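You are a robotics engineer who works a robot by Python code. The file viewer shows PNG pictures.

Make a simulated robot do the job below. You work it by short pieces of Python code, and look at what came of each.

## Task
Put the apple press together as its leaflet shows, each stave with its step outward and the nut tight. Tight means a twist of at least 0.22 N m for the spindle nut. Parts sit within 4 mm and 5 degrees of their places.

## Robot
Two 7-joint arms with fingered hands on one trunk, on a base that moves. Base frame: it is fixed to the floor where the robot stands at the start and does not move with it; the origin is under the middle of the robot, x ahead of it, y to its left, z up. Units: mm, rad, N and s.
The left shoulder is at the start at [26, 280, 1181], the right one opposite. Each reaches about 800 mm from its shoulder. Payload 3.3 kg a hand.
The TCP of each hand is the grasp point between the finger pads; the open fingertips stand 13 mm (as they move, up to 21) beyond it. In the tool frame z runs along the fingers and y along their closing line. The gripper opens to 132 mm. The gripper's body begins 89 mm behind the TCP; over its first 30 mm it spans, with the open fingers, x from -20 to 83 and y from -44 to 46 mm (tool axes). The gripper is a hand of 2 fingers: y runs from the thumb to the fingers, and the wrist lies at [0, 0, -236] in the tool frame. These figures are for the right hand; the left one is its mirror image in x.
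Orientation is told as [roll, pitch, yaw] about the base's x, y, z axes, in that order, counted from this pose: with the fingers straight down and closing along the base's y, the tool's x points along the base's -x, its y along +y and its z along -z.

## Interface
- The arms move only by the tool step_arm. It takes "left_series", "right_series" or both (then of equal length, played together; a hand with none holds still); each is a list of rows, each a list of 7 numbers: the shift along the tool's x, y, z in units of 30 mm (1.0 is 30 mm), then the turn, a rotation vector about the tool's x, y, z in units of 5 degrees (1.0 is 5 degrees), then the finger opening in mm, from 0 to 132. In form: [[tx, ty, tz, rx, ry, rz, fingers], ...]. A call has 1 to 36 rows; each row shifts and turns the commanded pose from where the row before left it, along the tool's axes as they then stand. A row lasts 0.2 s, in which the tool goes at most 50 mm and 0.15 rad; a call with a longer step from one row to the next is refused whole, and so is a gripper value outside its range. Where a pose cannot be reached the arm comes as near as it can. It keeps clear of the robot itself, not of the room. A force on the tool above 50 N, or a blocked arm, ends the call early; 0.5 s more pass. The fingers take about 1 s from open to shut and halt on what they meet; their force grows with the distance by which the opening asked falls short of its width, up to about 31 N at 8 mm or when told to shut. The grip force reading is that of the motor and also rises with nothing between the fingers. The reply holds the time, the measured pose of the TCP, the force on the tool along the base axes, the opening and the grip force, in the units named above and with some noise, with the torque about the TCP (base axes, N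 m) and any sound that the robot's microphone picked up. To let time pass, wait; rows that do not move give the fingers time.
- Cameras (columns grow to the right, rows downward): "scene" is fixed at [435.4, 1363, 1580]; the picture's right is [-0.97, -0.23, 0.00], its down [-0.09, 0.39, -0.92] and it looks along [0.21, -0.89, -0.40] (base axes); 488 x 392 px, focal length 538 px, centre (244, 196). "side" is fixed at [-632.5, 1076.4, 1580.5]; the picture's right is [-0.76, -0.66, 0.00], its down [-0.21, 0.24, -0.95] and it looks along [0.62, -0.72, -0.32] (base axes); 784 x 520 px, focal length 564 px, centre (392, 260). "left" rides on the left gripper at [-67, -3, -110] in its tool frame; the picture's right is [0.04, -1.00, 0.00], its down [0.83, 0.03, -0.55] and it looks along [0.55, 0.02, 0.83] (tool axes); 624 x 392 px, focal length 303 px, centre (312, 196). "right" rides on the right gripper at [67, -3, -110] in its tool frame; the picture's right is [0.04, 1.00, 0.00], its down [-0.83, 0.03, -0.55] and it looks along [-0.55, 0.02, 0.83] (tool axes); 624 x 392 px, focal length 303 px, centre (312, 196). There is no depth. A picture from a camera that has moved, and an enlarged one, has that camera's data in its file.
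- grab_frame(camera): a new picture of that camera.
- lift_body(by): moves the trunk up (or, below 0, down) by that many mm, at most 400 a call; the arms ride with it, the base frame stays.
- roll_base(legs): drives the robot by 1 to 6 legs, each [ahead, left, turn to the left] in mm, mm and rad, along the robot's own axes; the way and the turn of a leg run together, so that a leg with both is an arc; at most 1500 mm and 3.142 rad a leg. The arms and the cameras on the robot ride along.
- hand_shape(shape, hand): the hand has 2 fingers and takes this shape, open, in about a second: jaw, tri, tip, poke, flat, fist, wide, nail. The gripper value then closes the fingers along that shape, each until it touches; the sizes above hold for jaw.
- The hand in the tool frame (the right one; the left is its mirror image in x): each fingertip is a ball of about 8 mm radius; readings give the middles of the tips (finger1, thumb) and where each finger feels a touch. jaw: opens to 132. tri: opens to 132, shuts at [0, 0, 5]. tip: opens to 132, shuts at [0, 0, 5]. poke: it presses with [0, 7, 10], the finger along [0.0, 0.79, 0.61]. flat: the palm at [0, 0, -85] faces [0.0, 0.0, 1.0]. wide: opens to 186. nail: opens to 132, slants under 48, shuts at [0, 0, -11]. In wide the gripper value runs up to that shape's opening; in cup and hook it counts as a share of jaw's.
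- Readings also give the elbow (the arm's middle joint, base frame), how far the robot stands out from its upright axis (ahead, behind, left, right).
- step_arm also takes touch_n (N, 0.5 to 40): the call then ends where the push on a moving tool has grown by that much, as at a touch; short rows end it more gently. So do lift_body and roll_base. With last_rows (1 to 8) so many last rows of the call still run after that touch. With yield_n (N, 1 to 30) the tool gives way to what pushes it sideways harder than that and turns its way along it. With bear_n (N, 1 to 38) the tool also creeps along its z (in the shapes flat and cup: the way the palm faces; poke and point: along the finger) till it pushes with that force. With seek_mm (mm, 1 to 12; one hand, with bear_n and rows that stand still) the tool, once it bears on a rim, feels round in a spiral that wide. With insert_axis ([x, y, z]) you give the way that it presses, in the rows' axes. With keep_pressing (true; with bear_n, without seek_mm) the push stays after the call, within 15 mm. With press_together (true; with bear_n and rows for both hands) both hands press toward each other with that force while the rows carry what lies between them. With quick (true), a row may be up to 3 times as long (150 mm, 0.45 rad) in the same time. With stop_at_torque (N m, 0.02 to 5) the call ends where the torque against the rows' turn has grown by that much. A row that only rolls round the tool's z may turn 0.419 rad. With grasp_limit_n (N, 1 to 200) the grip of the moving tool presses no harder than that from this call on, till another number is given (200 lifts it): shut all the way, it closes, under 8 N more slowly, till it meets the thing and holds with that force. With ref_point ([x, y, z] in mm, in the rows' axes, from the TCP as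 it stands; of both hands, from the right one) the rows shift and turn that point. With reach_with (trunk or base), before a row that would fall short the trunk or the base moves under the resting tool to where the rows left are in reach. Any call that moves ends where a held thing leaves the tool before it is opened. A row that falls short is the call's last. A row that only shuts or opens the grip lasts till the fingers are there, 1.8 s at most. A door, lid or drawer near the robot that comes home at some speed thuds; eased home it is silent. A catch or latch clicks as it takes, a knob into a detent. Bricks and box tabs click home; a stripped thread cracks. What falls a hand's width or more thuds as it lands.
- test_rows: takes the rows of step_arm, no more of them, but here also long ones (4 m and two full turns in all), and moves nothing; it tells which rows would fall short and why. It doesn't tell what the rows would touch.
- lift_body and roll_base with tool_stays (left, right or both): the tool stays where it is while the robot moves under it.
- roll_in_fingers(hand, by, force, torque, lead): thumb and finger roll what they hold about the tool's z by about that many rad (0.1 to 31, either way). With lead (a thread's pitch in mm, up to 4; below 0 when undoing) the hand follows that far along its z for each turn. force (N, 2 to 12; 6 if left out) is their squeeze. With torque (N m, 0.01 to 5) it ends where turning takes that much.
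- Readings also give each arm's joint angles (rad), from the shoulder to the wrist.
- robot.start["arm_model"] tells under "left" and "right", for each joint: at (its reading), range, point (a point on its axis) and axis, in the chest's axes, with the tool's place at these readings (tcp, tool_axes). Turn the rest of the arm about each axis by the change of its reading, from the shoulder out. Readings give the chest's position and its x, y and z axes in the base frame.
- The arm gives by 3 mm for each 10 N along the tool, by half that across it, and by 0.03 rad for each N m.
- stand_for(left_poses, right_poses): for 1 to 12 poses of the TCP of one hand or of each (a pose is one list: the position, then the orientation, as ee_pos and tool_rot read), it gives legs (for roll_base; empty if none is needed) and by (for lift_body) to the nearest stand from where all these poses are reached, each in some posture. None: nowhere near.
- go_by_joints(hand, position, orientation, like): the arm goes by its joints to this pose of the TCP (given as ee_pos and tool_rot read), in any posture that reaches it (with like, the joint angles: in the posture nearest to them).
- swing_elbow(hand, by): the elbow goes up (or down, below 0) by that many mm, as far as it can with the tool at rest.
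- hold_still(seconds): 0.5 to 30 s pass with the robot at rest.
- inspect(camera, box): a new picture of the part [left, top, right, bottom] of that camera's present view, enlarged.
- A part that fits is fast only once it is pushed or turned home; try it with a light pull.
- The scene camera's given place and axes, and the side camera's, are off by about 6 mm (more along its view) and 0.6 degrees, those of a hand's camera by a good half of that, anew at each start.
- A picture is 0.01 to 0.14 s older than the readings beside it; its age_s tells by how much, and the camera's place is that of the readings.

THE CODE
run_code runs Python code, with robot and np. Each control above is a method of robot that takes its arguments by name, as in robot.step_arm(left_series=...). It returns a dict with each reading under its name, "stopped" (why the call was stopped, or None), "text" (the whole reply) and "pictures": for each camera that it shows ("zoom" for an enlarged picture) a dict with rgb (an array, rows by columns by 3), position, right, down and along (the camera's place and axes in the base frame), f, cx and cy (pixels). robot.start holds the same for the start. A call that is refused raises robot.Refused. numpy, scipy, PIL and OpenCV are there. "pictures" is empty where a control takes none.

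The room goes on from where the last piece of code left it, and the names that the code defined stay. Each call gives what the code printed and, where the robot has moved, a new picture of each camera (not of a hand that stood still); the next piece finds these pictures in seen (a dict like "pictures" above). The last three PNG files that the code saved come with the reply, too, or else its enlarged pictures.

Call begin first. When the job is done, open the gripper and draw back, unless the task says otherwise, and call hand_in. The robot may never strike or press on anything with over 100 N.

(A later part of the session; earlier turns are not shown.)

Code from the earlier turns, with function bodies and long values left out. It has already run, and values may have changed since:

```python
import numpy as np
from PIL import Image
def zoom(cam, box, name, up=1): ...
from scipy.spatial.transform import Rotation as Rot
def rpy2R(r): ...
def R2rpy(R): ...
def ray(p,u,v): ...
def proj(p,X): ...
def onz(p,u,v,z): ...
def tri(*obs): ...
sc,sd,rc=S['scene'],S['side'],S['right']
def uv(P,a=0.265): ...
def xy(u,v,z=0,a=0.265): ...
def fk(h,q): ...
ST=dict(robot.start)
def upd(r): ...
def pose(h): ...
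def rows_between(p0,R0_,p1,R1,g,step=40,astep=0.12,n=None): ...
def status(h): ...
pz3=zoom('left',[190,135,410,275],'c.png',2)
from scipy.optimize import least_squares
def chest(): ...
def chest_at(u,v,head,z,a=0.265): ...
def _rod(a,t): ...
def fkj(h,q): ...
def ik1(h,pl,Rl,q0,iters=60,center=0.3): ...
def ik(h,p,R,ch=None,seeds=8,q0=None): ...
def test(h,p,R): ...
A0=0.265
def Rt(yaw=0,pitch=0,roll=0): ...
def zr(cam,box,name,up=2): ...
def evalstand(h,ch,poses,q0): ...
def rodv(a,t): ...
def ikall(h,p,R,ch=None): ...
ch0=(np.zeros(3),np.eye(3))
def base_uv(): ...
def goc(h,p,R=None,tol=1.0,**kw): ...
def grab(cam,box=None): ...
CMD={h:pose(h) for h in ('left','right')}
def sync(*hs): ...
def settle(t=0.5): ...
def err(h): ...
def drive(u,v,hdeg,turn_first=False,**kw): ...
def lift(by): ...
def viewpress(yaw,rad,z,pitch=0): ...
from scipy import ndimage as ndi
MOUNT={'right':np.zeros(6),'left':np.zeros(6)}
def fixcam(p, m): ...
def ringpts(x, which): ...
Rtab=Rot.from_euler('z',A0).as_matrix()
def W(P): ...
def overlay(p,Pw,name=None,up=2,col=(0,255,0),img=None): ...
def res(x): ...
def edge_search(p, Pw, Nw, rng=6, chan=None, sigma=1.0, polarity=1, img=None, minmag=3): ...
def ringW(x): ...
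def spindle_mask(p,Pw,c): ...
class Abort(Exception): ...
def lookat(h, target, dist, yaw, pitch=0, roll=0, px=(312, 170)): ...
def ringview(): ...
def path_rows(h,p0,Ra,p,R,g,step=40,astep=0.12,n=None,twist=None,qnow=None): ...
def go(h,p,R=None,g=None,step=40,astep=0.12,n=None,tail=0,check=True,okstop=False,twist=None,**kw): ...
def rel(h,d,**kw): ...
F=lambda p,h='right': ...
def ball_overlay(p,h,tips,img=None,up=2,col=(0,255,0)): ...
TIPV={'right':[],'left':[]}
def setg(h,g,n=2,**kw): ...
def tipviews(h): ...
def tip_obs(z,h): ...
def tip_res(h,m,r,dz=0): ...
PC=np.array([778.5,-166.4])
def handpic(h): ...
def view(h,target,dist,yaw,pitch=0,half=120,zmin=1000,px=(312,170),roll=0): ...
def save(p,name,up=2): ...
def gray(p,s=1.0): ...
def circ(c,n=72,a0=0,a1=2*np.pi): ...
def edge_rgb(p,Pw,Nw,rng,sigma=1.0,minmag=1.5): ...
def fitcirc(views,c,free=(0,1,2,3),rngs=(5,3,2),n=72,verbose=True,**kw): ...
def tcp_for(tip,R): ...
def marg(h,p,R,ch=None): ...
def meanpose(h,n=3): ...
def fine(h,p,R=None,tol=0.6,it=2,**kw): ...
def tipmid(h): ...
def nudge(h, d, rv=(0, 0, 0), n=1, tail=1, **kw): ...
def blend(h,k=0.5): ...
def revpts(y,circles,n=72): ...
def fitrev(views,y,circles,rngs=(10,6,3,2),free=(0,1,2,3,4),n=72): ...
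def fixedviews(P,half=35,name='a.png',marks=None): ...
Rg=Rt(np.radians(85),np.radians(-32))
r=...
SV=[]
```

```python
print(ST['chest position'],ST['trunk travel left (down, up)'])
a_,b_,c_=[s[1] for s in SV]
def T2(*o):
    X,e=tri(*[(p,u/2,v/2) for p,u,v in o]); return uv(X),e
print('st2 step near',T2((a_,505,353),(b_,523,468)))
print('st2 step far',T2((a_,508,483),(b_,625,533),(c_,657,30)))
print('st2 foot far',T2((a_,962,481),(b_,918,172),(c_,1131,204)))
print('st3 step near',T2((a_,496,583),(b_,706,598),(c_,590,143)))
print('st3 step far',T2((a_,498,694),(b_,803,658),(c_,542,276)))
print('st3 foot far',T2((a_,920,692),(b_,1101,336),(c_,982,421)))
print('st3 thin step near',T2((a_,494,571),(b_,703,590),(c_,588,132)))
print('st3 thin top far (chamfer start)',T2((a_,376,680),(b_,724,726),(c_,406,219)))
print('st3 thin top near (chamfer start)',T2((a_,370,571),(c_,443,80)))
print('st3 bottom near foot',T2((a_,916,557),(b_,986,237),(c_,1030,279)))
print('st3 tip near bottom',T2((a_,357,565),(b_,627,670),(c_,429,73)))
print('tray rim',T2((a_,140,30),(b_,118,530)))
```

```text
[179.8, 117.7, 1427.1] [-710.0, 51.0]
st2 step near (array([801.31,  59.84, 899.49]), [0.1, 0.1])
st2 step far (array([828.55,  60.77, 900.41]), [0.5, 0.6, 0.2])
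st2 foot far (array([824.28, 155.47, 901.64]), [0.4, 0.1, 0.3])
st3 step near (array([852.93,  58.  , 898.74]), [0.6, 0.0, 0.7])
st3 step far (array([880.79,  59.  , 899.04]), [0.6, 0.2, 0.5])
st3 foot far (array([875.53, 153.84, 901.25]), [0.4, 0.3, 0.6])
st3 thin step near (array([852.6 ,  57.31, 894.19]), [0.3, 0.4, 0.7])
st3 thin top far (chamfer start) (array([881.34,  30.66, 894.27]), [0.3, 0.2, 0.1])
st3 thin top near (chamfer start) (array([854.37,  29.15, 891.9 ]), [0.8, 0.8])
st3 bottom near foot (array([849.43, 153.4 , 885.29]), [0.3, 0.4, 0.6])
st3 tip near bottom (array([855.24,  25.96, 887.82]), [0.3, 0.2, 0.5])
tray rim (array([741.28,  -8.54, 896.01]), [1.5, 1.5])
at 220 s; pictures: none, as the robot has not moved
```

```python
DIM=dict(w=28.,T=14.,T2=9.5,Ls=97.,L=129.)
def stave_edges(D=None):
    D=D or DIM; w,T,T2,Ls,L=[D[k] for k in ('w','T','T2','Ls','L')]; E=[]
    X=np.array([1.,0,0]);Y=np.array([0,1.,0]);Z=np.array([0,0,1.])
    def add(a,b,n1,n2,n,tag): E.append((np.linspace(a,b,n),(np.array(b,float)-a)/np.linalg.norm(np.array(b,float)-a),n1,n2,tag))
    for s in (-1,1):
        add(np.array([s*w/2,T,6]),[s*w/2,T,Ls-4],Y,s*X,14,'long')
        add(np.array([s*w/2,0,6]),[s*w/2,0,L-8],-Y,s*X,18,'long')
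        add(np.array([s*w/2,T2,Ls+8]),[s*w/2,T2,L-7],Y,s*X,4,'long')
        add(np.array([s*(w/2-.75),3,.75]),[s*(w/2-.75),T-3,.75],-Z,s*X,4,'foot')
        add(np.array([s*w/2,T2+1.2,Ls]),[s*w/2,T-1.2,Ls],Z,s*X,3,'step')
    add(np.array([-w/2+3,T,Ls]),[w/2-3,T,Ls],Y,Z,6,'step')
    add(np.array([-w/2+4,T-.75,.75]),[w/2-4,T-.75,.75],Y,-Z,6,'foot')
    add(np.array([-w/2+4,.75,.75]),[w/2-4,.75,.75],-Y,-Z,6,'foot')
    add(np.array([-w/2+4,T2-3,L]),[w/2-4,T2-3,L],(Y+Z)/2**.5,Z,6,'top')
    add(np.array([-w/2+4,0.5,L-.5]),[w/2-4,0.5,L-.5],-Y,Z,6,'top')
    return E
def stave_pts(pos,R,cam,D=None,sel=None):
    # pos,R: stave frame in base frame. returns visible points
    P=[];N=[];Tn=[];S=[];idx=[]
    for i,(pts,t,n1,n2,tag) in enumerate(stave_edges(D)):
        Pw=pos+pts@R.T
        if sel is None:
            v=np.array(cam['position'])-Pw.mean(0); v/=np.linalg.norm(v); a,b=v@(R@n1),v@(R@n2)
            if max(a,b)<0.04 or (min(a,b)>-0.02 and min(a,b)<0.06): continue
        elif i not in sel: continue
        idx.append(i);P.append(Pw);N.append(np.tile(R@(n1+n2),(len(pts),1)));Tn.append(np.tile(R@t,(len(pts),1)))
    return np.vstack(P),(np.vstack(N),np.vstack(Tn)),idx
ZF=885.3
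def flat_pose(s):
    # s: u,v of the centre (Z=64), angle (deg, table frame) of foot->top
    a=np.radians(s[2]); Z=np.array([np.cos(a),np.sin(a),0]);Y=np.array([0,0,1.]);R=Rtab@np.c_[np.cross(Y,Z),Y,Z]
    return W(np.array([s[0],s[1],s[3] if len(s)>3 else ZF])-Z*64),R
def woodmask_ok(p,tq,n):
    I=p.setdefault('_wood',None)
    if I is None:
        g=gray(p,1.0); I=p['_wood']=(g[...,0]-g[...,2])/(g.sum(2)+30)
    v=[ndi.map_coordinates(I,[(tq+n*s)[:,1]-.5,(tq+n*s)[:,0]-.5],order=1,cval=-1) for s in (-3,3)]
    return np.maximum(*v)>0.06
def fit_flat(views,s,rngs=(10,6,3,2),free=(0,1,2),verbose=False):
    s=np.array(list(s)+[ZF]*(len(s)==3),float);free=list(free)
    for rng in rngs:
        obs=[]
        for p in views:
            Pw,Nw,idx=stave_pts(*flat_pose(s),p); tq,n,ok=edge_rgb(p,Pw,Nw,rng,minmag=2); ok&=woodmask_ok(p,tq,n); obs.append((p,tq,n,ok,idx))
        def f(y):
            z=s.copy();z[free]=y;ps=flat_pose(z)
            return np.concatenate([np.einsum('ij,ij->i',proj(p,stave_pts(*ps,p,sel=idx)[0])-tq,n)[ok] for p,tq,n,ok,idx in obs])
        r=least_squares(f,s[free],loss='cauchy',f_scale=max(0.7,rng/4));s[free]=r.x
    if verbose: print(s,len(r.fun),np.median(np.abs(r.fun)).round(2))
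    return s,obs
# initial poses from the early far view of the left camera (thick top face corners), shifted by the measured staves
ini=[((128,215),(405,198)),((562,310),(292,326)),((570,425),(310,440)),((590,510),(340,524)),((665,593),(425,607)),((615,680),(382,692)),
     ((583,197),(863,175)),((1072,274),(795,292)),((1066,382),(800,397)),((1060,482),(804,496)),((800,592),(1044,586)),((650,682),(886,672))]
STV=[]
for a,b in ini:
    A=uv(onz(pz3,a[0]/2,a[1]/2,899));B=uv(onz(pz3,b[0]/2,b[1]/2,899));d=(B-A)/np.linalg.norm(B-A)
    STV.append(np.r_[(B-d*33)[:2],np.degrees(np.arctan2(d[1],d[0])),ZF])
STV=np.array(STV);print(STV)
```

```text
[[767.63  70.92  91.96 885.3 ]
 [815.38  90.02 -87.98 885.3 ]
 [865.79  88.35 -87.9  885.3 ]
 [906.24  93.46 -87.86 885.3 ]
 [949.67 120.96 -87.52 885.3 ]
 [996.1   97.39 -87.87 885.3 ]
 [764.9  225.84  93.08 885.3 ]
 [807.14 268.83 -87.61 885.3 ]
 [852.53 270.54 -88.01 885.3 ]
 [898.65 272.   -87.96 885.3 ]
 [948.3  300.7   89.93 885.3 ]
 [993.76 239.64  91.42 885.3 ]]
at 220 s; pictures: none, as the robot has not moved
```

```python
STV[:,1]+=2.5;STV[:,0]+=1
vw={0:[a_,b_],1:[a_,b_,c_],2:[a_,b_,c_],3:[a_,b_,c_],4:[b_,c_],5:[c_]}
OB={}
for i in vw:
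    STV[i],OB[i]=fit_flat(vw[i],STV[i],rngs=(12,8,5,3),verbose=True)
keys=['w','T','T2','Ls','L']
for it in range(3):
    def f(y):
        D=dict(zip(keys,y[:5]));o=[]
        for j,i in enumerate(range(4)):
            for k,(p,tq,n,ok,idx) in enumerate(OB[i]):
                s=np.r_[y[6+3*j:9+3*j],y[5]]; pos,R=flat_pose(s); kk=[id(v) for v in (a_,b_,c_)].index(id(p)); pos=pos+y[18+3*kk:21+3*kk]
                o.append(np.einsum('ij,ij->i',proj(p,stave_pts(pos,R,p,D,idx)[0])-tq,n)[ok])
        return np.r_[np.concatenate(o),y[18:]/0.3]
    r=least_squares(f,np.r_[[DIM[k] for k in keys],ZF,STV[:4,:3].ravel(),np.zeros(9)],loss='soft_l1',f_scale=0.5)
    DIM=dict(zip(keys,r.x[:5]));ZF=r.x[5];STV[:,3]=ZF;STV[:4,:3]=r.x[6:18].reshape(4,3);print(DIM,ZF,r.x[18:],np.median(np.abs(r.fun)))
    for i in vw: STV[i],OB[i]=fit_flat(vw[i],STV[i],rngs=(3,))
print(STV[:6])
def ov_staves(p,ids,up=1.5):
    return overlay(p,np.vstack([stave_pts(*flat_pose(STV[i]),p)[0] for i in ids]),up=up)
Image.fromarray(np.hstack([ov_staves(a_,range(12)),ov_staves(c_,range(12))])).save('a.png')
```

```text
[767.3   73.58  92.41 885.3 ] 111 0.77
[813.89  93.38 -87.62 885.3 ] 187 0.54
[865.4   91.8  -87.89 885.3 ] 232 0.67
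[905.26  97.24 -87.94 885.3 ] 184 0.59
[949.82 123.91 -87.67 885.3 ] 123 0.62
[996.5  100.45 -87.63 885.3 ] 56 0.2
{'w': np.float64(27.88705006098434), 'T': np.float64(14.132199135985024), 'T2': np.float64(8.192051306606919), 'Ls': np.float64(97.474402813202), 'L': np.float64(129.64978637561586)} 885.2680263016077 [ 0.48  0.15 -0.2  -0.01  0.04  0.32 -0.27 -0.38 -0.02] 0.1760327128301731
{'w': np.float64(27.899726655072335), 'T': np.float64(14.1388362490293), 'T2': np.float64(8.252849168640468), 'Ls': np.float64(97.63493110132235), 'L': np.float64(129.75531866820623)} 885.0818697236199 [ 0.49  0.14 -0.16 -0.01  0.04  0.38 -0.25 -0.37 -0.03] 0.15899439949586514
{'w': np.float64(27.912590955460136), 'T': np.float64(14.155367320339657), 'T2': np.float64(8.255462973358696), 'Ls': np.float64(97.6683537150389), 'L': np.float64(129.78021252103966)} 885.0041466536836 [ 0.5   0.14 -0.17 -0.01  0.04  0.37 -0.26 -0.36 -0.03] 0.1675757604309111
[[767.38  73.06  92.35 885.  ]
 [813.94  93.77 -87.51 885.  ]
 [865.63  91.99 -87.6  885.  ]
 [905.54  97.45 -87.66 885.  ]
 [949.98 124.46 -87.56 885.  ]
 [996.64 100.99 -87.59 885.  ]]
at 220 s; pictures: a.png
```

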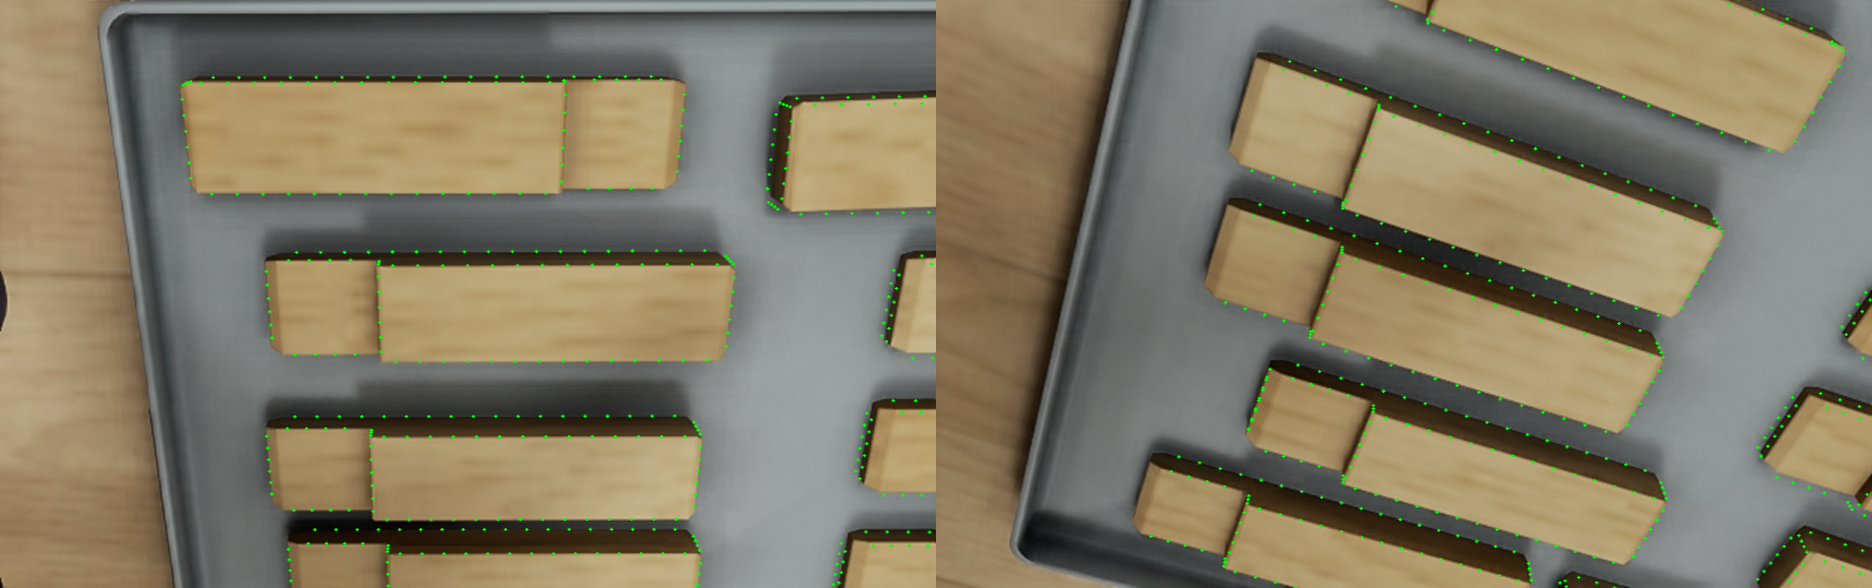

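```python
DIM=dict(w=28.,T=14.,T2=8.,Ls=98.,L=130.);ZF=885.0
ZL=58.  # left grip along the stave
YL=11.  # left tip centre above the back face
ZRG=117. # right tip centre along the stave
def Lgrip(pos,Rs,camfoot=True,zl=None,yl=None):
    # left tool pose for a stave frame; camera (-x tool) on the foot side
    zt=-Rs[:,1]; xt=Rs[:,2]*(1 if camfoot else -1); R=np.c_[xt,np.cross(zt,xt),zt]
    return pos+Rs@np.array([0,YL if yl is None else yl,ZL if zl is None else zl])-zt*5,R
def Rgrip(pos,Rs,A=True):
    zt=-Rs[:,2]; yt=Rs[:,1]*(1 if A else -1); R=np.c_[np.cross(yt,zt),yt,zt]
    return pos+Rs@np.array([0,4.,ZRG])-zt*5,R
def ho_frame(x,y,z,beta,pitch,yaw):
    b=np.radians(beta); Z=-np.array([0,np.sin(b),-np.cos(b)]); Y=np.array([0,np.cos(b),np.sin(b)])
    Rs=Rot.from_euler('yz',[pitch,yaw],degrees=True).as_matrix()@np.c_[np.cross(Y,Z),Y,Z]
    return np.array([x,y,z])-Rs@np.array([0,4,ZRG]),Rs
res=[]
for x in (330,380,430):
  for y in (-80,-30,20):
    for z in (-200,-280,-360):
      for beta in (35,45,55):
        for pitch in (0,-20,-40):
            pos,Rs=ho_frame(x,y,z,beta,pitch,0)
            ml=marg('left',*Lgrip(pos,Rs),ch0); mr=marg('right',*Rgrip(pos,Rs),ch0)
            if ml[0] and mr[0]: res.append((min(ml[0],mr[0]),x,y,z,beta,pitch,ml[1],mr[1]))
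res.sort(key=lambda r:-r[0])
for r in res[:12]: print(r)
print()
for r in [r for r in res if r[3]==-280][:8]: print(r)
```

```text
(np.float64(0.86), 430, -30, -360, 45, -20, array([ 1.09,  0.49, -1.59,  1.49, -0.48, -0.05, -0.96]), array([ 1.09,  0.58, -1.48,  1.65, -0.59, -0.12,  0.65]))
(np.float64(0.86), 430, 20, -360, 55, -20, array([ 1.22,  0.59, -1.67,  1.66, -0.59, -0.19, -0.83]), array([ 1.07,  0.48, -1.56,  1.5 , -0.4 ,  0.05,  0.6 ]))
(np.float64(0.84), 430, -30, -360, 55, -20, array([ 1.23,  0.44, -1.69,  1.59, -0.59, -0.25, -0.76]), array([ 1.01,  0.61, -1.46,  1.55, -0.48,  0.12,  0.52]))
(np.float64(0.83), 380, -30, -360, 45, 0, array([ 1.19,  0.48, -1.7 ,  1.52, -0.59,  0.13, -0.62]), array([ 1.28,  0.55, -1.69,  1.63, -0.63,  0.14,  1.02]))
(np.float64(0.83), 430, 20, -360, 45, -20, array([ 1.09,  0.62, -1.59,  1.53, -0.48,  0.02, -1.01]), array([ 1.13,  0.43, -1.55,  1.58, -0.55, -0.17,  0.71]))
(np.float64(0.8), 380, 20, -360, 45, 0, array([ 1.2 ,  0.61, -1.71,  1.56, -0.59,  0.2 , -0.68]), array([ 1.27,  0.4 , -1.68,  1.56, -0.63,  0.09,  1.08]))
(np.float64(0.8), 430, -30, -360, 35, -20, array([ 1.03,  0.47, -1.63,  1.32, -0.32,  0.21, -1.05]), array([ 1.3 ,  0.49, -1.7 ,  1.71, -0.63, -0.27,  0.9 ]))
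(np.float64(0.79), 430, -30, -280, 45, 0, array([ 1.44,  0.44, -1.76,  1.45, -0.63,  0.32, -0.48]), array([ 1.53,  0.5 , -1.74,  1.53, -0.67,  0.35,  1.15]))
(np.float64(0.79), 430, 20, -360, 45, -40, array([ 0.54,  0.58, -0.91,  1.63, -0.55, -0.25, -1.67]), array([ 0.55,  0.39, -0.94,  1.72, -0.55, -0.52, -0.06]))
(np.float64(0.78), 430, -80, -360, 55, -40, array([ 0.98,  0.37, -1.58,  1.66, -0.28, -0.64, -1.23]), array([ 0.52,  0.69, -0.87,  1.67, -0.59,  0.  , -0.08]))
(np.float64(0.78), 430, -30, -200, 45, 0, array([ 1.64,  0.48, -1.76,  1.56, -0.67,  0.38, -0.31]), array([ 1.75,  0.51, -1.79,  1.6 , -0.67,  0.45,  1.32]))
(np.float64(0.78), 430, -30, -360, 55, -40, array([ 0.47,  0.38, -0.82,  1.73, -0.59, -0.7 , -1.71]), array([ 0.53,  0.55, -0.88,  1.65, -0.59, -0.12, -0.1 ]))

(np.float64(0.79), 430, -30, -280, 45, 0, array([ 1.44,  0.44, -1.76,  1.45, -0.63,  0.32, -0.48]), array([ 1.53,  0.5 , -1.74,  1.53, -0.67,  0.35,  1.15]))
(np.float64(0.77), 430, 20, -280, 45, -20, array([ 1.2 ,  0.69, -1.46,  1.72, -0.67, -0.03, -0.85]), array([ 1.34,  0.47, -1.54,  1.74, -0.67, -0.17,  0.95]))
(np.float64(0.76), 380, 20, -280, 45, 0, array([ 1.39,  0.68, -1.7 ,  1.76, -0.67,  0.21, -0.49]), array([ 1.48,  0.44, -1.69,  1.72, -0.67,  0.13,  1.29]))
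(np.float64(0.76), 430, -30, -280, 55, -20, array([ 1.5 ,  0.47, -1.76,  1.76, -0.67, -0.19, -0.5 ]), array([ 1.09,  0.66, -1.29,  1.73, -0.67,  0.05,  0.67]))
(np.float64(0.76), 430, 20, -280, 45, 0, array([ 1.44,  0.57, -1.74,  1.49, -0.67,  0.37, -0.56]), array([ 1.51,  0.36, -1.72,  1.45, -0.67,  0.3 ,  1.2 ]))
(np.float64(0.74), 430, 20, -280, 35, -20, array([ 1.12,  0.7 , -1.47,  1.59, -0.52,  0.19, -0.98]), array([ 1.58,  0.34, -1.76,  1.76, -0.71, -0.21,  1.22]))
(np.float64(0.73), 380, -30, -280, 45, 0, array([ 1.41,  0.54, -1.73,  1.72, -0.63,  0.15, -0.41]), array([ 1.47,  0.6 , -1.66,  1.79, -0.71,  0.18,  1.21]))
(np.float64(0.72), 380, -30, -280, 55, 0, array([ 1.6 ,  0.43, -1.85,  1.73, -0.71,  0.14, -0.24]), array([ 1.25,  0.68, -1.48,  1.76, -0.67,  0.23,  1.05]))
at 220 s; pictures: none, as the robot has not moved
```

```python
def robot_frame():
    x,y,hd=ST['robot x, y, heading']; C=Rot.from_euler('z',hd).as_matrix(); return np.array([x,y,0.]),C
ZH=1100.
def ho_world():
    o,C=robot_frame(); pos,Rs=ho_frame(410,-20,ZH,45,-10,0); return o+C@pos,C@Rs
def back(pr,d): return pr[0]-pr[1][:,2]*d,pr[1]
rel('right',[0,0,90])
pos,Rs=ho_world()
go('right',*back(Rgrip(pos,Rs),110),g=40); status('right')
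try:
    go('left',*back(Lgrip(pos,Rs),110),g=60); status('left')
except Abort as e: print(e)
drive(200,100,0)
```

```text
right pos [ 457.   412.6 1182. ] rot [0.785, -0.17, 1.069] F [-0.1, 0.8, 0.0] M [0.03, 0.01, -0.04] w 39.0 gf 0.0 q [ 1.61  0.84 -1.76  1.97 -0.64  0.17  1.1 ]
left pos [ 274.   518.8 1142.7] rot [-0.246, 0.769, 2.461] F [0.4, 0.7, -0.3] M [-0.01, 0.04, -0.02] w 60.0 gf 0.0 q [ 1.77  0.76 -2.19  1.92 -0.3   0.19 -0.47]
base [198.3   97.67  -0.46]
at 231 s; pictures: scene, right, left, side
```

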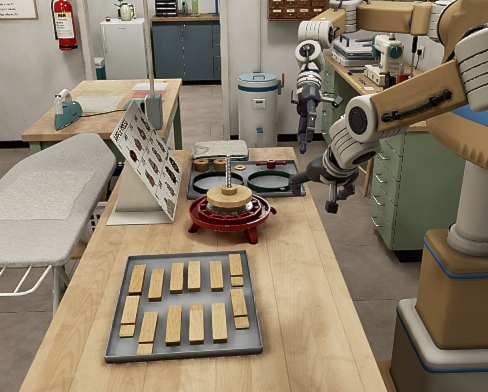

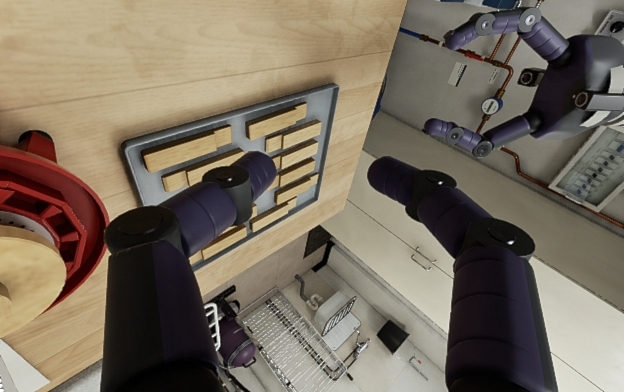

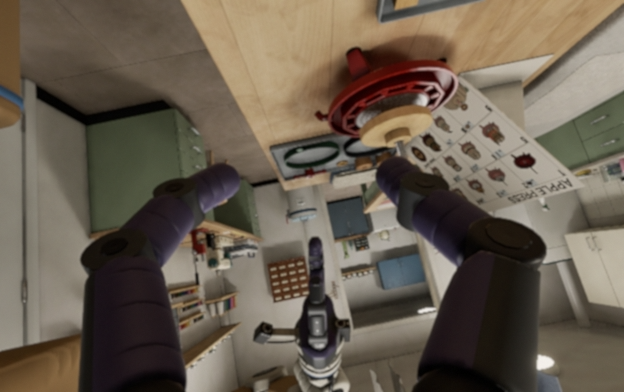

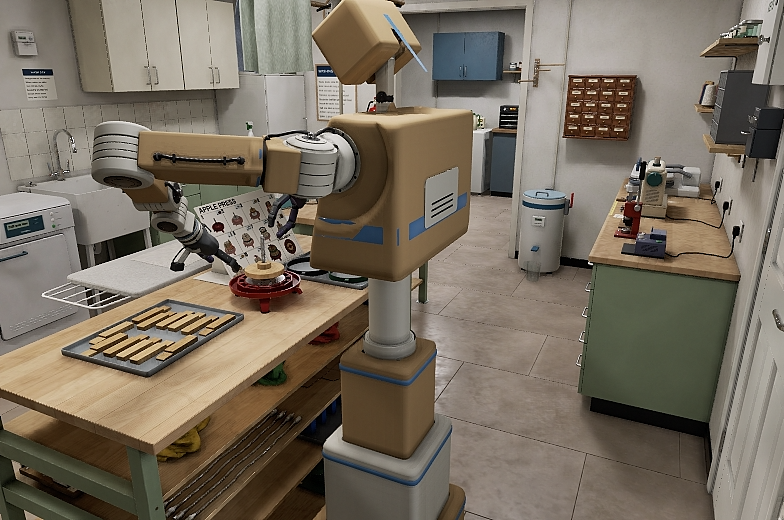

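```python
print('cab corner',uv(onz(sd,587,262,900)),uv(onz(sd,740,277,900)),'floor',uv(onz(sd,710,432,0)),uv(onz(sd,712,490,0)),uv(onz(sd,592,412,0)))
print(ST['stands out'],ST['left_elbow'],ST['right_elbow'],ST['chest position'])
for (u0,hd,zc) in ((205,-60,1427),(260,-85,1427),(260,-85,1350),(235,-75,1350)):
  for dv in (0,100,200):
    ms=[]
    for i in (0,2,5,6,11):
        pos,Rs=flat_pose(STV[i]); p,R=Lgrip(pos,Rs); ch=chest_at(u0,STV[i][1]+dv,A0+np.radians(hd),zc)
        m1,q1=marg('left',p,R,ch); m2,q2=marg('left',p+[0,0,150],R,ch); ms.append((m1 and float(m1),m2 and float(m2),None if q1 is None else round(float(q1[6]),1)))
    print(u0,hd,zc,dv,ms)
```

```text
cab corner [-114.6  -937.09  900.  ] [-620.35 -997.98  900.  ] floor [ -687.45 -1442.1      0.  ] [ -676.48 -1012.29     0.  ] [ -173.95 -1374.55     0.  ]
[469.0, 292.0, 539.0, 543.0] [284.6, 660.6, 1456.5] [518.7, -256.4, 1429.7] [173.3, 149.2, 1427.9]
205 -60 1427 0 [(0.67, 0.45, 3.0), (0.63, 0.44, -0.5), (None, None, None), (0.67, 0.44, 3.0), (None, None, None)]
205 -60 1427 100 [(0.59, 0.36, 3.1), (0.65, 0.4, -2.9), (None, None, None), (0.59, 0.36, 3.1), (None, None, None)]
205 -60 1427 200 [(0.65, 0.37, 1.4), (None, 0.44, None), (None, None, None), (0.65, 0.37, 1.5), (None, None, None)]
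260 -85 1427 0 [(0.29, 0.17, -0.5), (0.7, 0.57, -0.1), (0.73, 0.71, -0.0), (0.29, 0.16, -0.5), (0.74, 0.72, 3.0)]
260 -85 1427 100 [(0.71, 0.27, -3.1), (0.95, 0.63, -0.0), (0.61, 0.77, -2.9), (0.71, 0.26, -3.1), (0.59, 0.73, 0.3)]
260 -85 1427 200 [(0.71, 0.46, -2.9), (0.73, 0.62, -0.0), (None, 0.32, None), (0.7, 0.46, -2.9), (None, 0.36, None)]
260 -85 1350 0 [(0.35, 0.03, 3.1), (0.7, 0.46, -0.1), (0.91, 0.59, -0.2), (0.35, 0.03, 3.1), (0.92, 0.59, 2.9)]
260 -85 1350 100 [(0.45, 0.13, -2.9), (0.79, 0.52, -0.0), (0.63, 0.66, -0.4), (0.44, 0.13, -2.9), (0.63, 0.63, 2.7)]
260 -85 1350 200 [(0.49, 0.39, -2.8), (0.52, 0.56, 0.0), (0.54, 0.48, -2.1), (0.49, 0.38, -2.8), (0.54, 0.44, 1.0)]
235 -75 1350 0 [(0.49, 0.18, 3.1), (0.85, 0.61, -0.2), (0.56, 0.63, -0.6), (0.48, 0.18, -3.1), (0.56, 0.62, 0.9)]
235 -75 1350 100 [(0.51, 0.36, -2.9), (0.52, 0.55, -0.2), (0.54, 0.4, -2.5), (0.51, 0.35, -2.9), (0.54, 0.37, 0.2)]
235 -75 1350 200 [(0.48, 0.38, -2.9), (0.48, 0.48, -0.1), (None, 0.33, None), (0.48, 0.37, -2.9), (None, 0.33, None)]
at 231 s; pictures: none, as the robot has not moved
```

```python
drive(198,230,-88)
go('left',xy(700,150,1130),Rt(np.radians(90)),g=132); status('left')
LV=[]
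for tgt,dist,yaw,pitch in ((xy(850,95,895),290,90,0),(xy(850,95,895),290,180,-5),(xy(850,95,895),290,20,10),(xy(850,95,895),380,140,25),(xy(850,95,895),290,255,5)):
    R=Rt(np.radians(yaw))@Rot.from_euler('y',-pitch,degrees=True).as_matrix()
    p,R=lookat('left',tgt,dist,yaw,-pitch); print(uv(p),marg('left',p,R))
```

```text
base [198.7  227.81 -86.8 ]
left pos [ 635.9  327.6 1129.9] rot [-0.004, 0.004, 1.835] F [-0.3, 0.5, -0.2] M [0.02, -0.03, 0.01] w 131.4 gf 0.1 q [ 0.37  2.26 -1.08  2.49 -0.71 -0.01  0.36]
[ 852.06  166.92 1039.51] (np.float64(0.65), array([ 0.8 ,  1.92, -1.59,  1.69, -0.79,  0.15, -0.22]))
[ 765.76   97.06 1032.7 ] (np.float64(0.48), array([ 1.67,  0.36,  2.07,  2.04,  0.99, -0.22,  2.32]))
[ 893.67  108.71 1049.81] (np.float64(0.71), array([-0.06,  1.86, -0.81,  1.6 , -0.75,  0.1 , -1.25]))
[ 844.83  104.07 1146.17] (np.float64(0.48), array([2.11, 0.86, 2.09, 1.13, 0.99, 1.1 , 1.94]))
[ 832.73   38.5  1045.23] (np.float64(0.75), array([-0.16,  1.81, -0.6 ,  1.61, -0.71,  0.23,  2.92]))
at 242 s; pictures: scene, right, left, side
```

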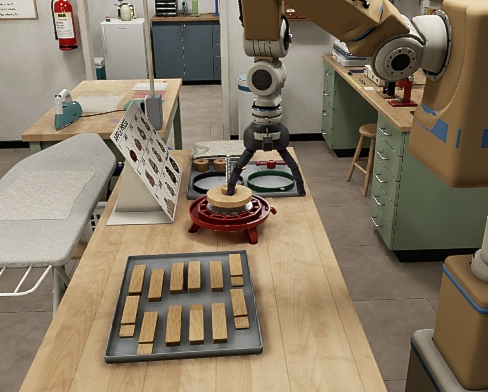

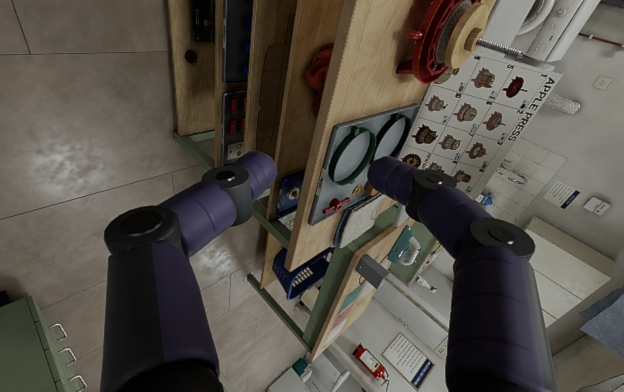

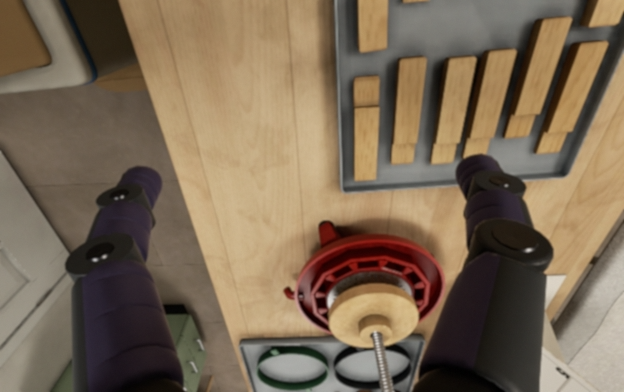

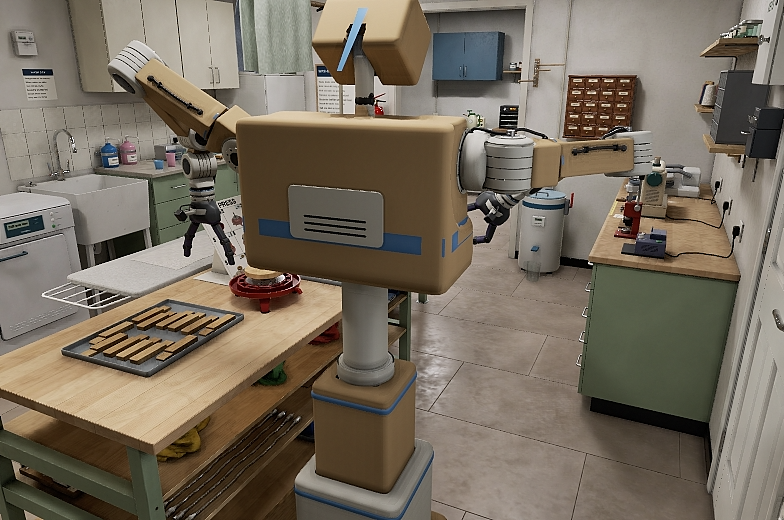

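```python
pr=seen['right']
for t in (400,800,1200,1600): 
    o,d=ray(pr,607,310); print('R',t,uv(o+d*t))
for px in ((245,72),(310,72),(335,72),(378,72)):
    o,d=ray(sd,*px); print(px,[uv(o+d*t).round() for t in (1500,2000,2500,3000,3500)])
for tgt,dist,yaw,pitch in ((xy(850,95,895),290,90,0),(xy(850,95,895),290,20,10),(xy(850,95,895),380,140,25),(xy(850,95,895),290,180,-5),(xy(850,95,895),300,225,15)):
    try:
        LV.append(view('left',tgt,dist,yaw,-pitch,half=170)); status('left'); print(uv(np.array(ST['left_elbow'])))
    except Abort as e: print(e)
Image.fromarray(np.vstack([np.hstack([ov_staves(LV[j][1],range(12)) for j in js]) for js in ((0,1),(2,3))])).save('a.png')
```

```text
R 400 [ 372.09 -292.53 1357.57]
R 800 [ 703.83 -485.2  1470.83]
R 1200 [1035.56 -677.87 1584.1 ]
R 1600 [1367.3  -870.54 1697.36]
(245, 72) [array([ 628.,   49., 1581.]), array([ 947., -336., 1581.]), array([1266., -721., 1582.]), array([ 1584., -1106.,  1582.]), array([ 1903., -1492.,  1582.])]
(310, 72) [array([ 501.,  -45., 1581.]), array([ 778., -462., 1581.]), array([1054., -878., 1582.]), array([ 1331., -1295.,  1582.]), array([ 1608., -1711.,  1582.])]
(335, 72) [array([ 449.,  -78., 1581.]), array([ 708., -506., 1582.]), array([ 967., -934., 1582.]), array([ 1226., -1361.,  1582.]), array([ 1485., -1789.,  1582.])]
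(378, 72) [array([ 354., -131., 1581.]), array([ 582., -576., 1582.]), array([  810., -1021.,  1582.]), array([ 1037., -1467.,  1582.]), array([ 1265., -1912.,  1582.])]
left pos [ 778.5  384.  1040.2] rot [-0.002, 0.003, 1.835] F [0.4, -0.1, -0.1] M [0.02, 0.02, -0.01] w 131.4 gf 0.0 q [ 0.34  1.96 -1.38  1.74 -0.52  0.21 -0.1 ]
[ 761.32  261.33 1507.7 ]
left pos [ 835.2  339.3 1050.2] rot [-0.005, -0.176, 0.618] F [0.0, -0.2, -0.8] M [0.0, 0.0, 0.01] w 131.4 gf 0.0 q [ 0.03  1.86 -0.87  1.62 -0.77  0.08 -1.26]
[ 768.96  221.53 1489.4 ]
left pos [ 788.5  322.2 1146.6] rot [-0.003, -0.438, 2.712] F [-0.7, -0.1, -0.4] M [0.0, 0.02, -0.01] w 131.4 gf 0.0 q [-0.81  2.06 -0.23  1.04 -1.22  1.05  0.4 ]
[ 745.35  121.53 1497.2 ]
left pos [ 714.8  295.7 1033.8] rot [0.0, 0.087, -2.875] F [0.8, 0.4, 0.3] M [0.02, 0.0, -0.01] w 131.4 gf 0.2 q [ 0.22  1.84 -0.99  2.06 -0.8  -0.17  1.81]
[ 765.49  238.12 1484.1 ]
left pos [ 778.2  285.5 1063.6] rot [0.002, -0.263, -2.089] F [-0.4, -0.6, -0.2] M [0.03, -0.04, -0.01] w 131.4 gf 0.1 q [ 0.38  1.89 -1.21  1.63 -0.57  0.46  2.28]
[ 763.34  256.94 1495.2 ]
at 259 s; pictures: scene, left, side, a.png
```

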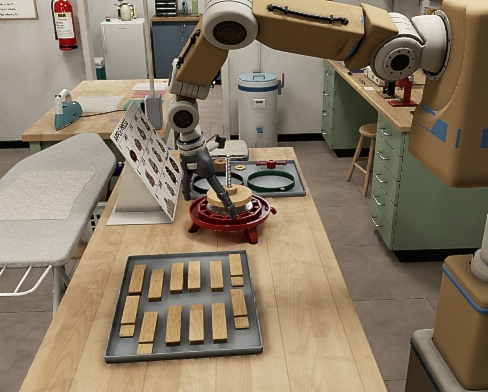

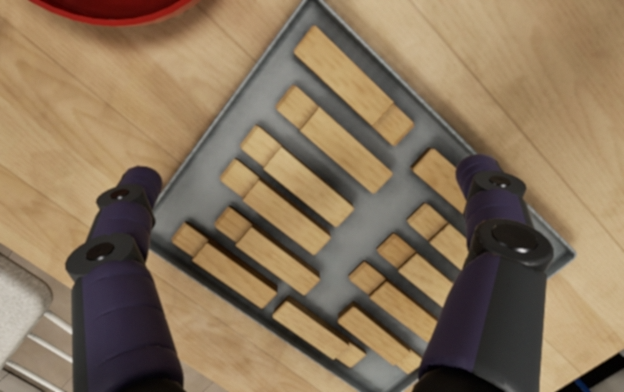

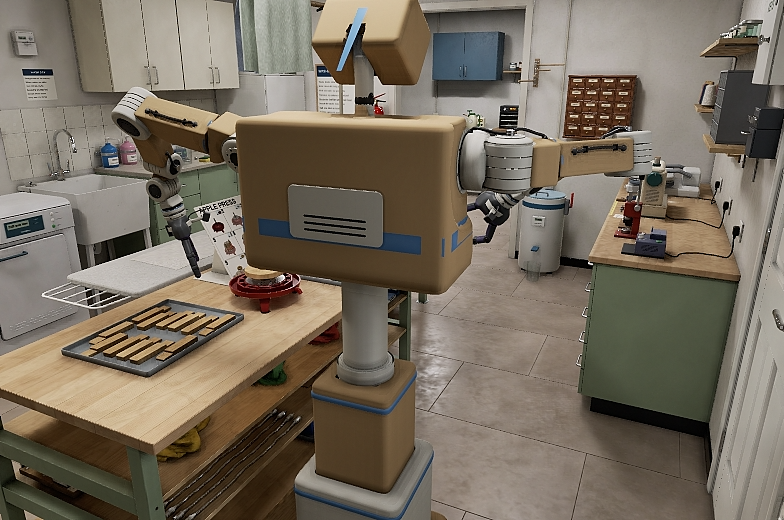

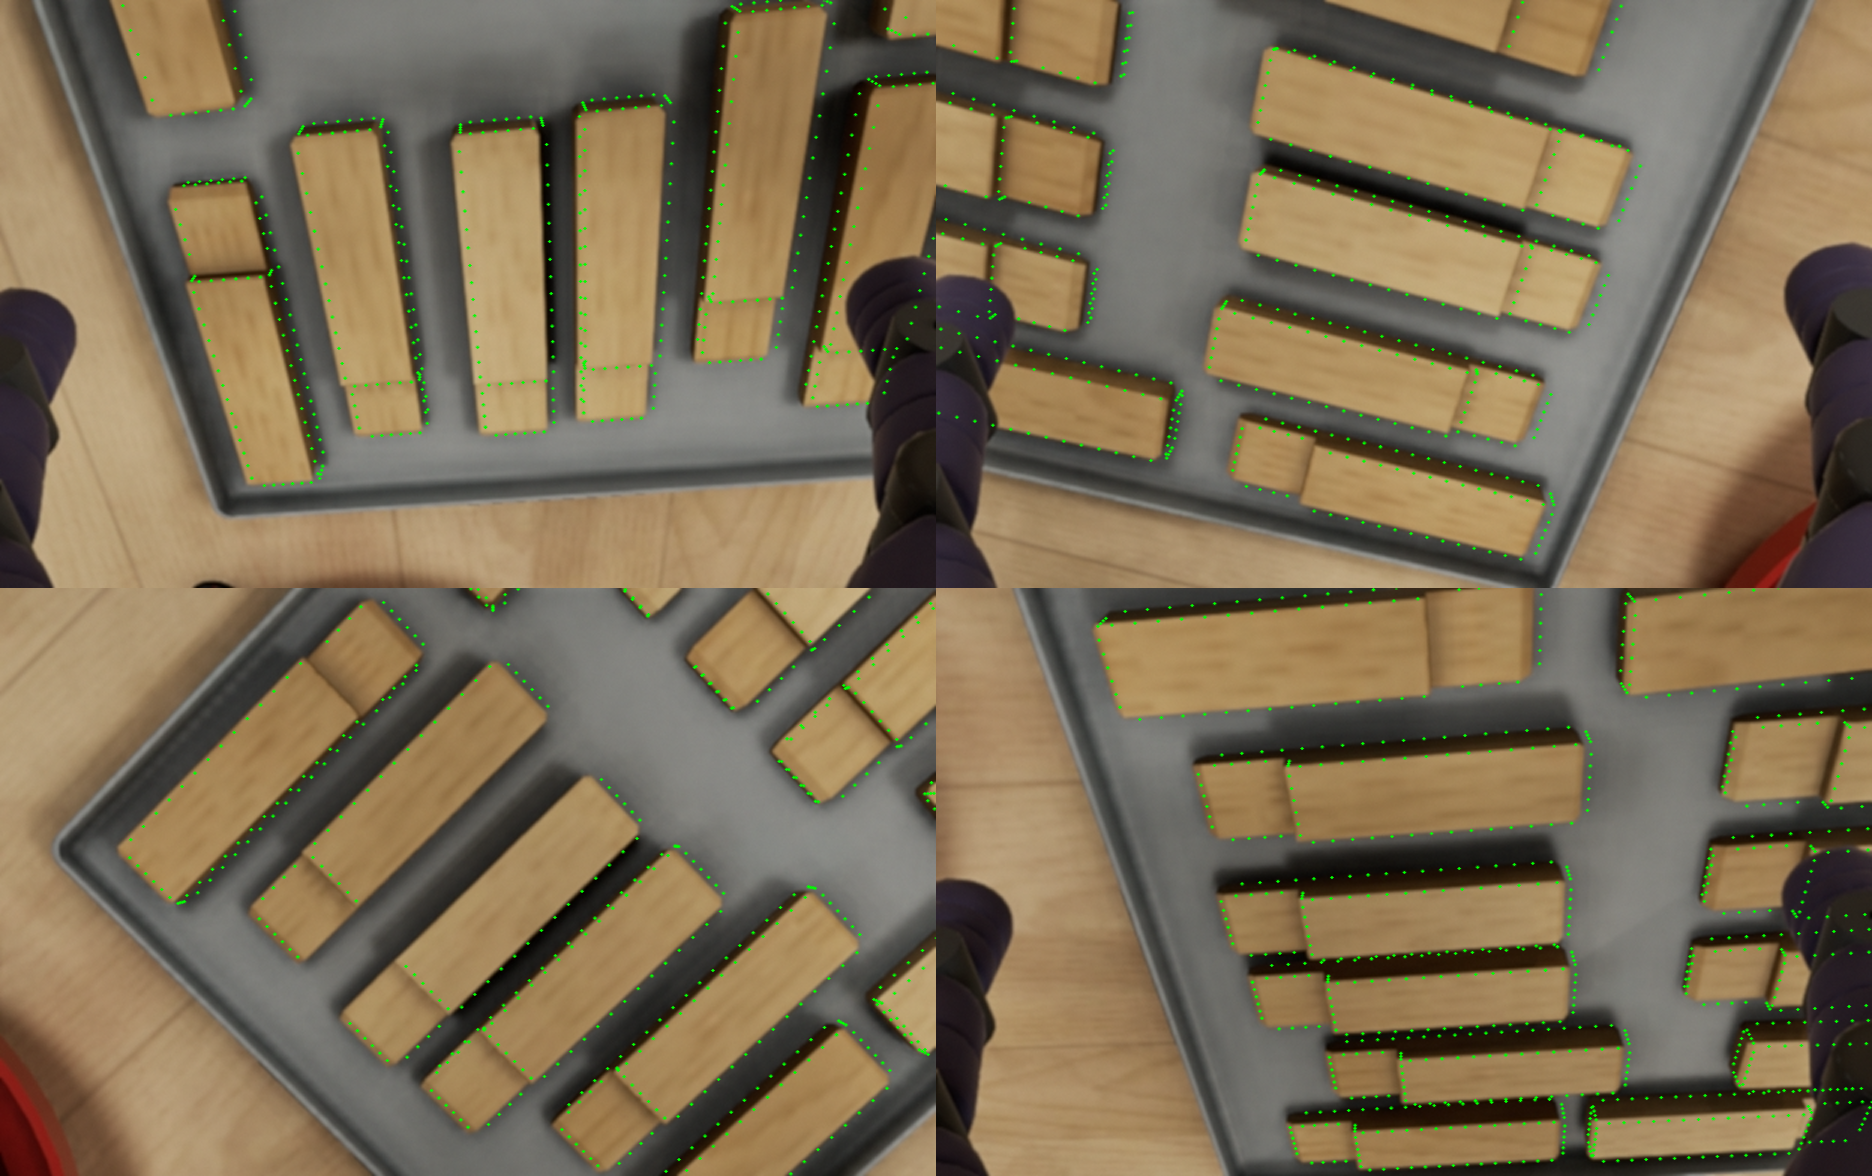

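```python
go('left',xy(760,250,1060),Rt(np.radians(110))); settle()
tipviews('left')
for z in TIPV['left']: z['pts']=tip_obs(z,'left')
ml=np.zeros(6); LVz=[v[1] for v in LV]
for rng in (8,5,3,3):
    obs=[]
    for j,p in enumerate(LVz):
        pf=fixcam(p,ml); pf.pop('_wood',None)
        for i in range(5):
            Pw,Nw,idx=stave_pts(*flat_pose(STV[i]),pf); tq,n,ok=edge_rgb(pf,Pw,Nw,rng,minmag=2); ok&=woodmask_ok(pf,tq,n); obs.append((j,Pw,tq,n,ok))
    def f(y):
        d=y[7:].reshape(-1,6)
        cams=[fixcam(p,y[:6]+d[j]*[1,1,1,.001,.001,.001]) for j,p in enumerate(LVz)]
        o=[np.einsum('ij,ij->i',proj(cams[j],Pw)-tq,n)[ok]/2 for j,Pw,tq,n,ok in obs]
        return np.r_[np.concatenate(o),y[:3]/4,y[3:6]/0.007,(d/[.5,.5,.5,1,1,1]).ravel(),tip_res('left',y[:6],y[6])]
    s=least_squares(f,np.r_[ml,7.5,np.zeros(6*len(LVz))],loss='soft_l1',x_scale=np.r_[1,1,1,.003,.003,.003,1,np.ones(6*len(LVz))],max_nfev=15); ml=s.x[:6]
    print(ml[:3],np.degrees(ml[3:]),s.x[6],np.median(np.abs(s.fun)),tip_res('left',ml,s.x[6]).std())
print(s.x[7:].reshape(-1,6)); MOUNT['left']=ml.copy()
```

```text
[[0.2, 73.4, 5.6], [-0.1, -74.4, 4.2]] 131.4
[[0.1, 48.0, 4.7], [0.1, -47.1, 3.8]] 78.6
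[[0.1, 28.0, 5.3], [0.1, -28.4, 5.0]] 39.9
[[-0.5, 13.8, 5.1], [0.0, -13.4, 4.8]] 11.8
[ 2.34  2.64 -2.14] [ 0.4   0.02 -0.06] 4.4684398767923 0.2689795401850952 1.7722826135438512
[ 2.31  2.16 -1.87] [ 0.3   0.04 -0.06] 4.597938789230465 0.23447329573274808 1.7996937273716307
[ 2.19  2.46 -1.8 ] [ 0.36  0.07 -0.06] 4.518945923736999 0.19246253906491112 1.7961179872365647
[ 2.23  2.46 -1.79] [ 0.36  0.06 -0.06] 4.521519998247788 0.19182103301005854 1.7970474549284197
[[-0.27 -0.59  0.32 -0.18  0.01 -0.28]
 [ 0.22  0.88 -1.58 -0.35 -0.08  0.86]
 [-0.55 -0.39  1.15  0.36 -0.46 -0.2 ]
 [-0.6   0.   -0.07  0.14 -0.66 -0.21]
 [ 0.86 -0.23  0.43  0.38  1.03 -0.14]]
at 272 s; pictures: scene, left, side, a.png
```

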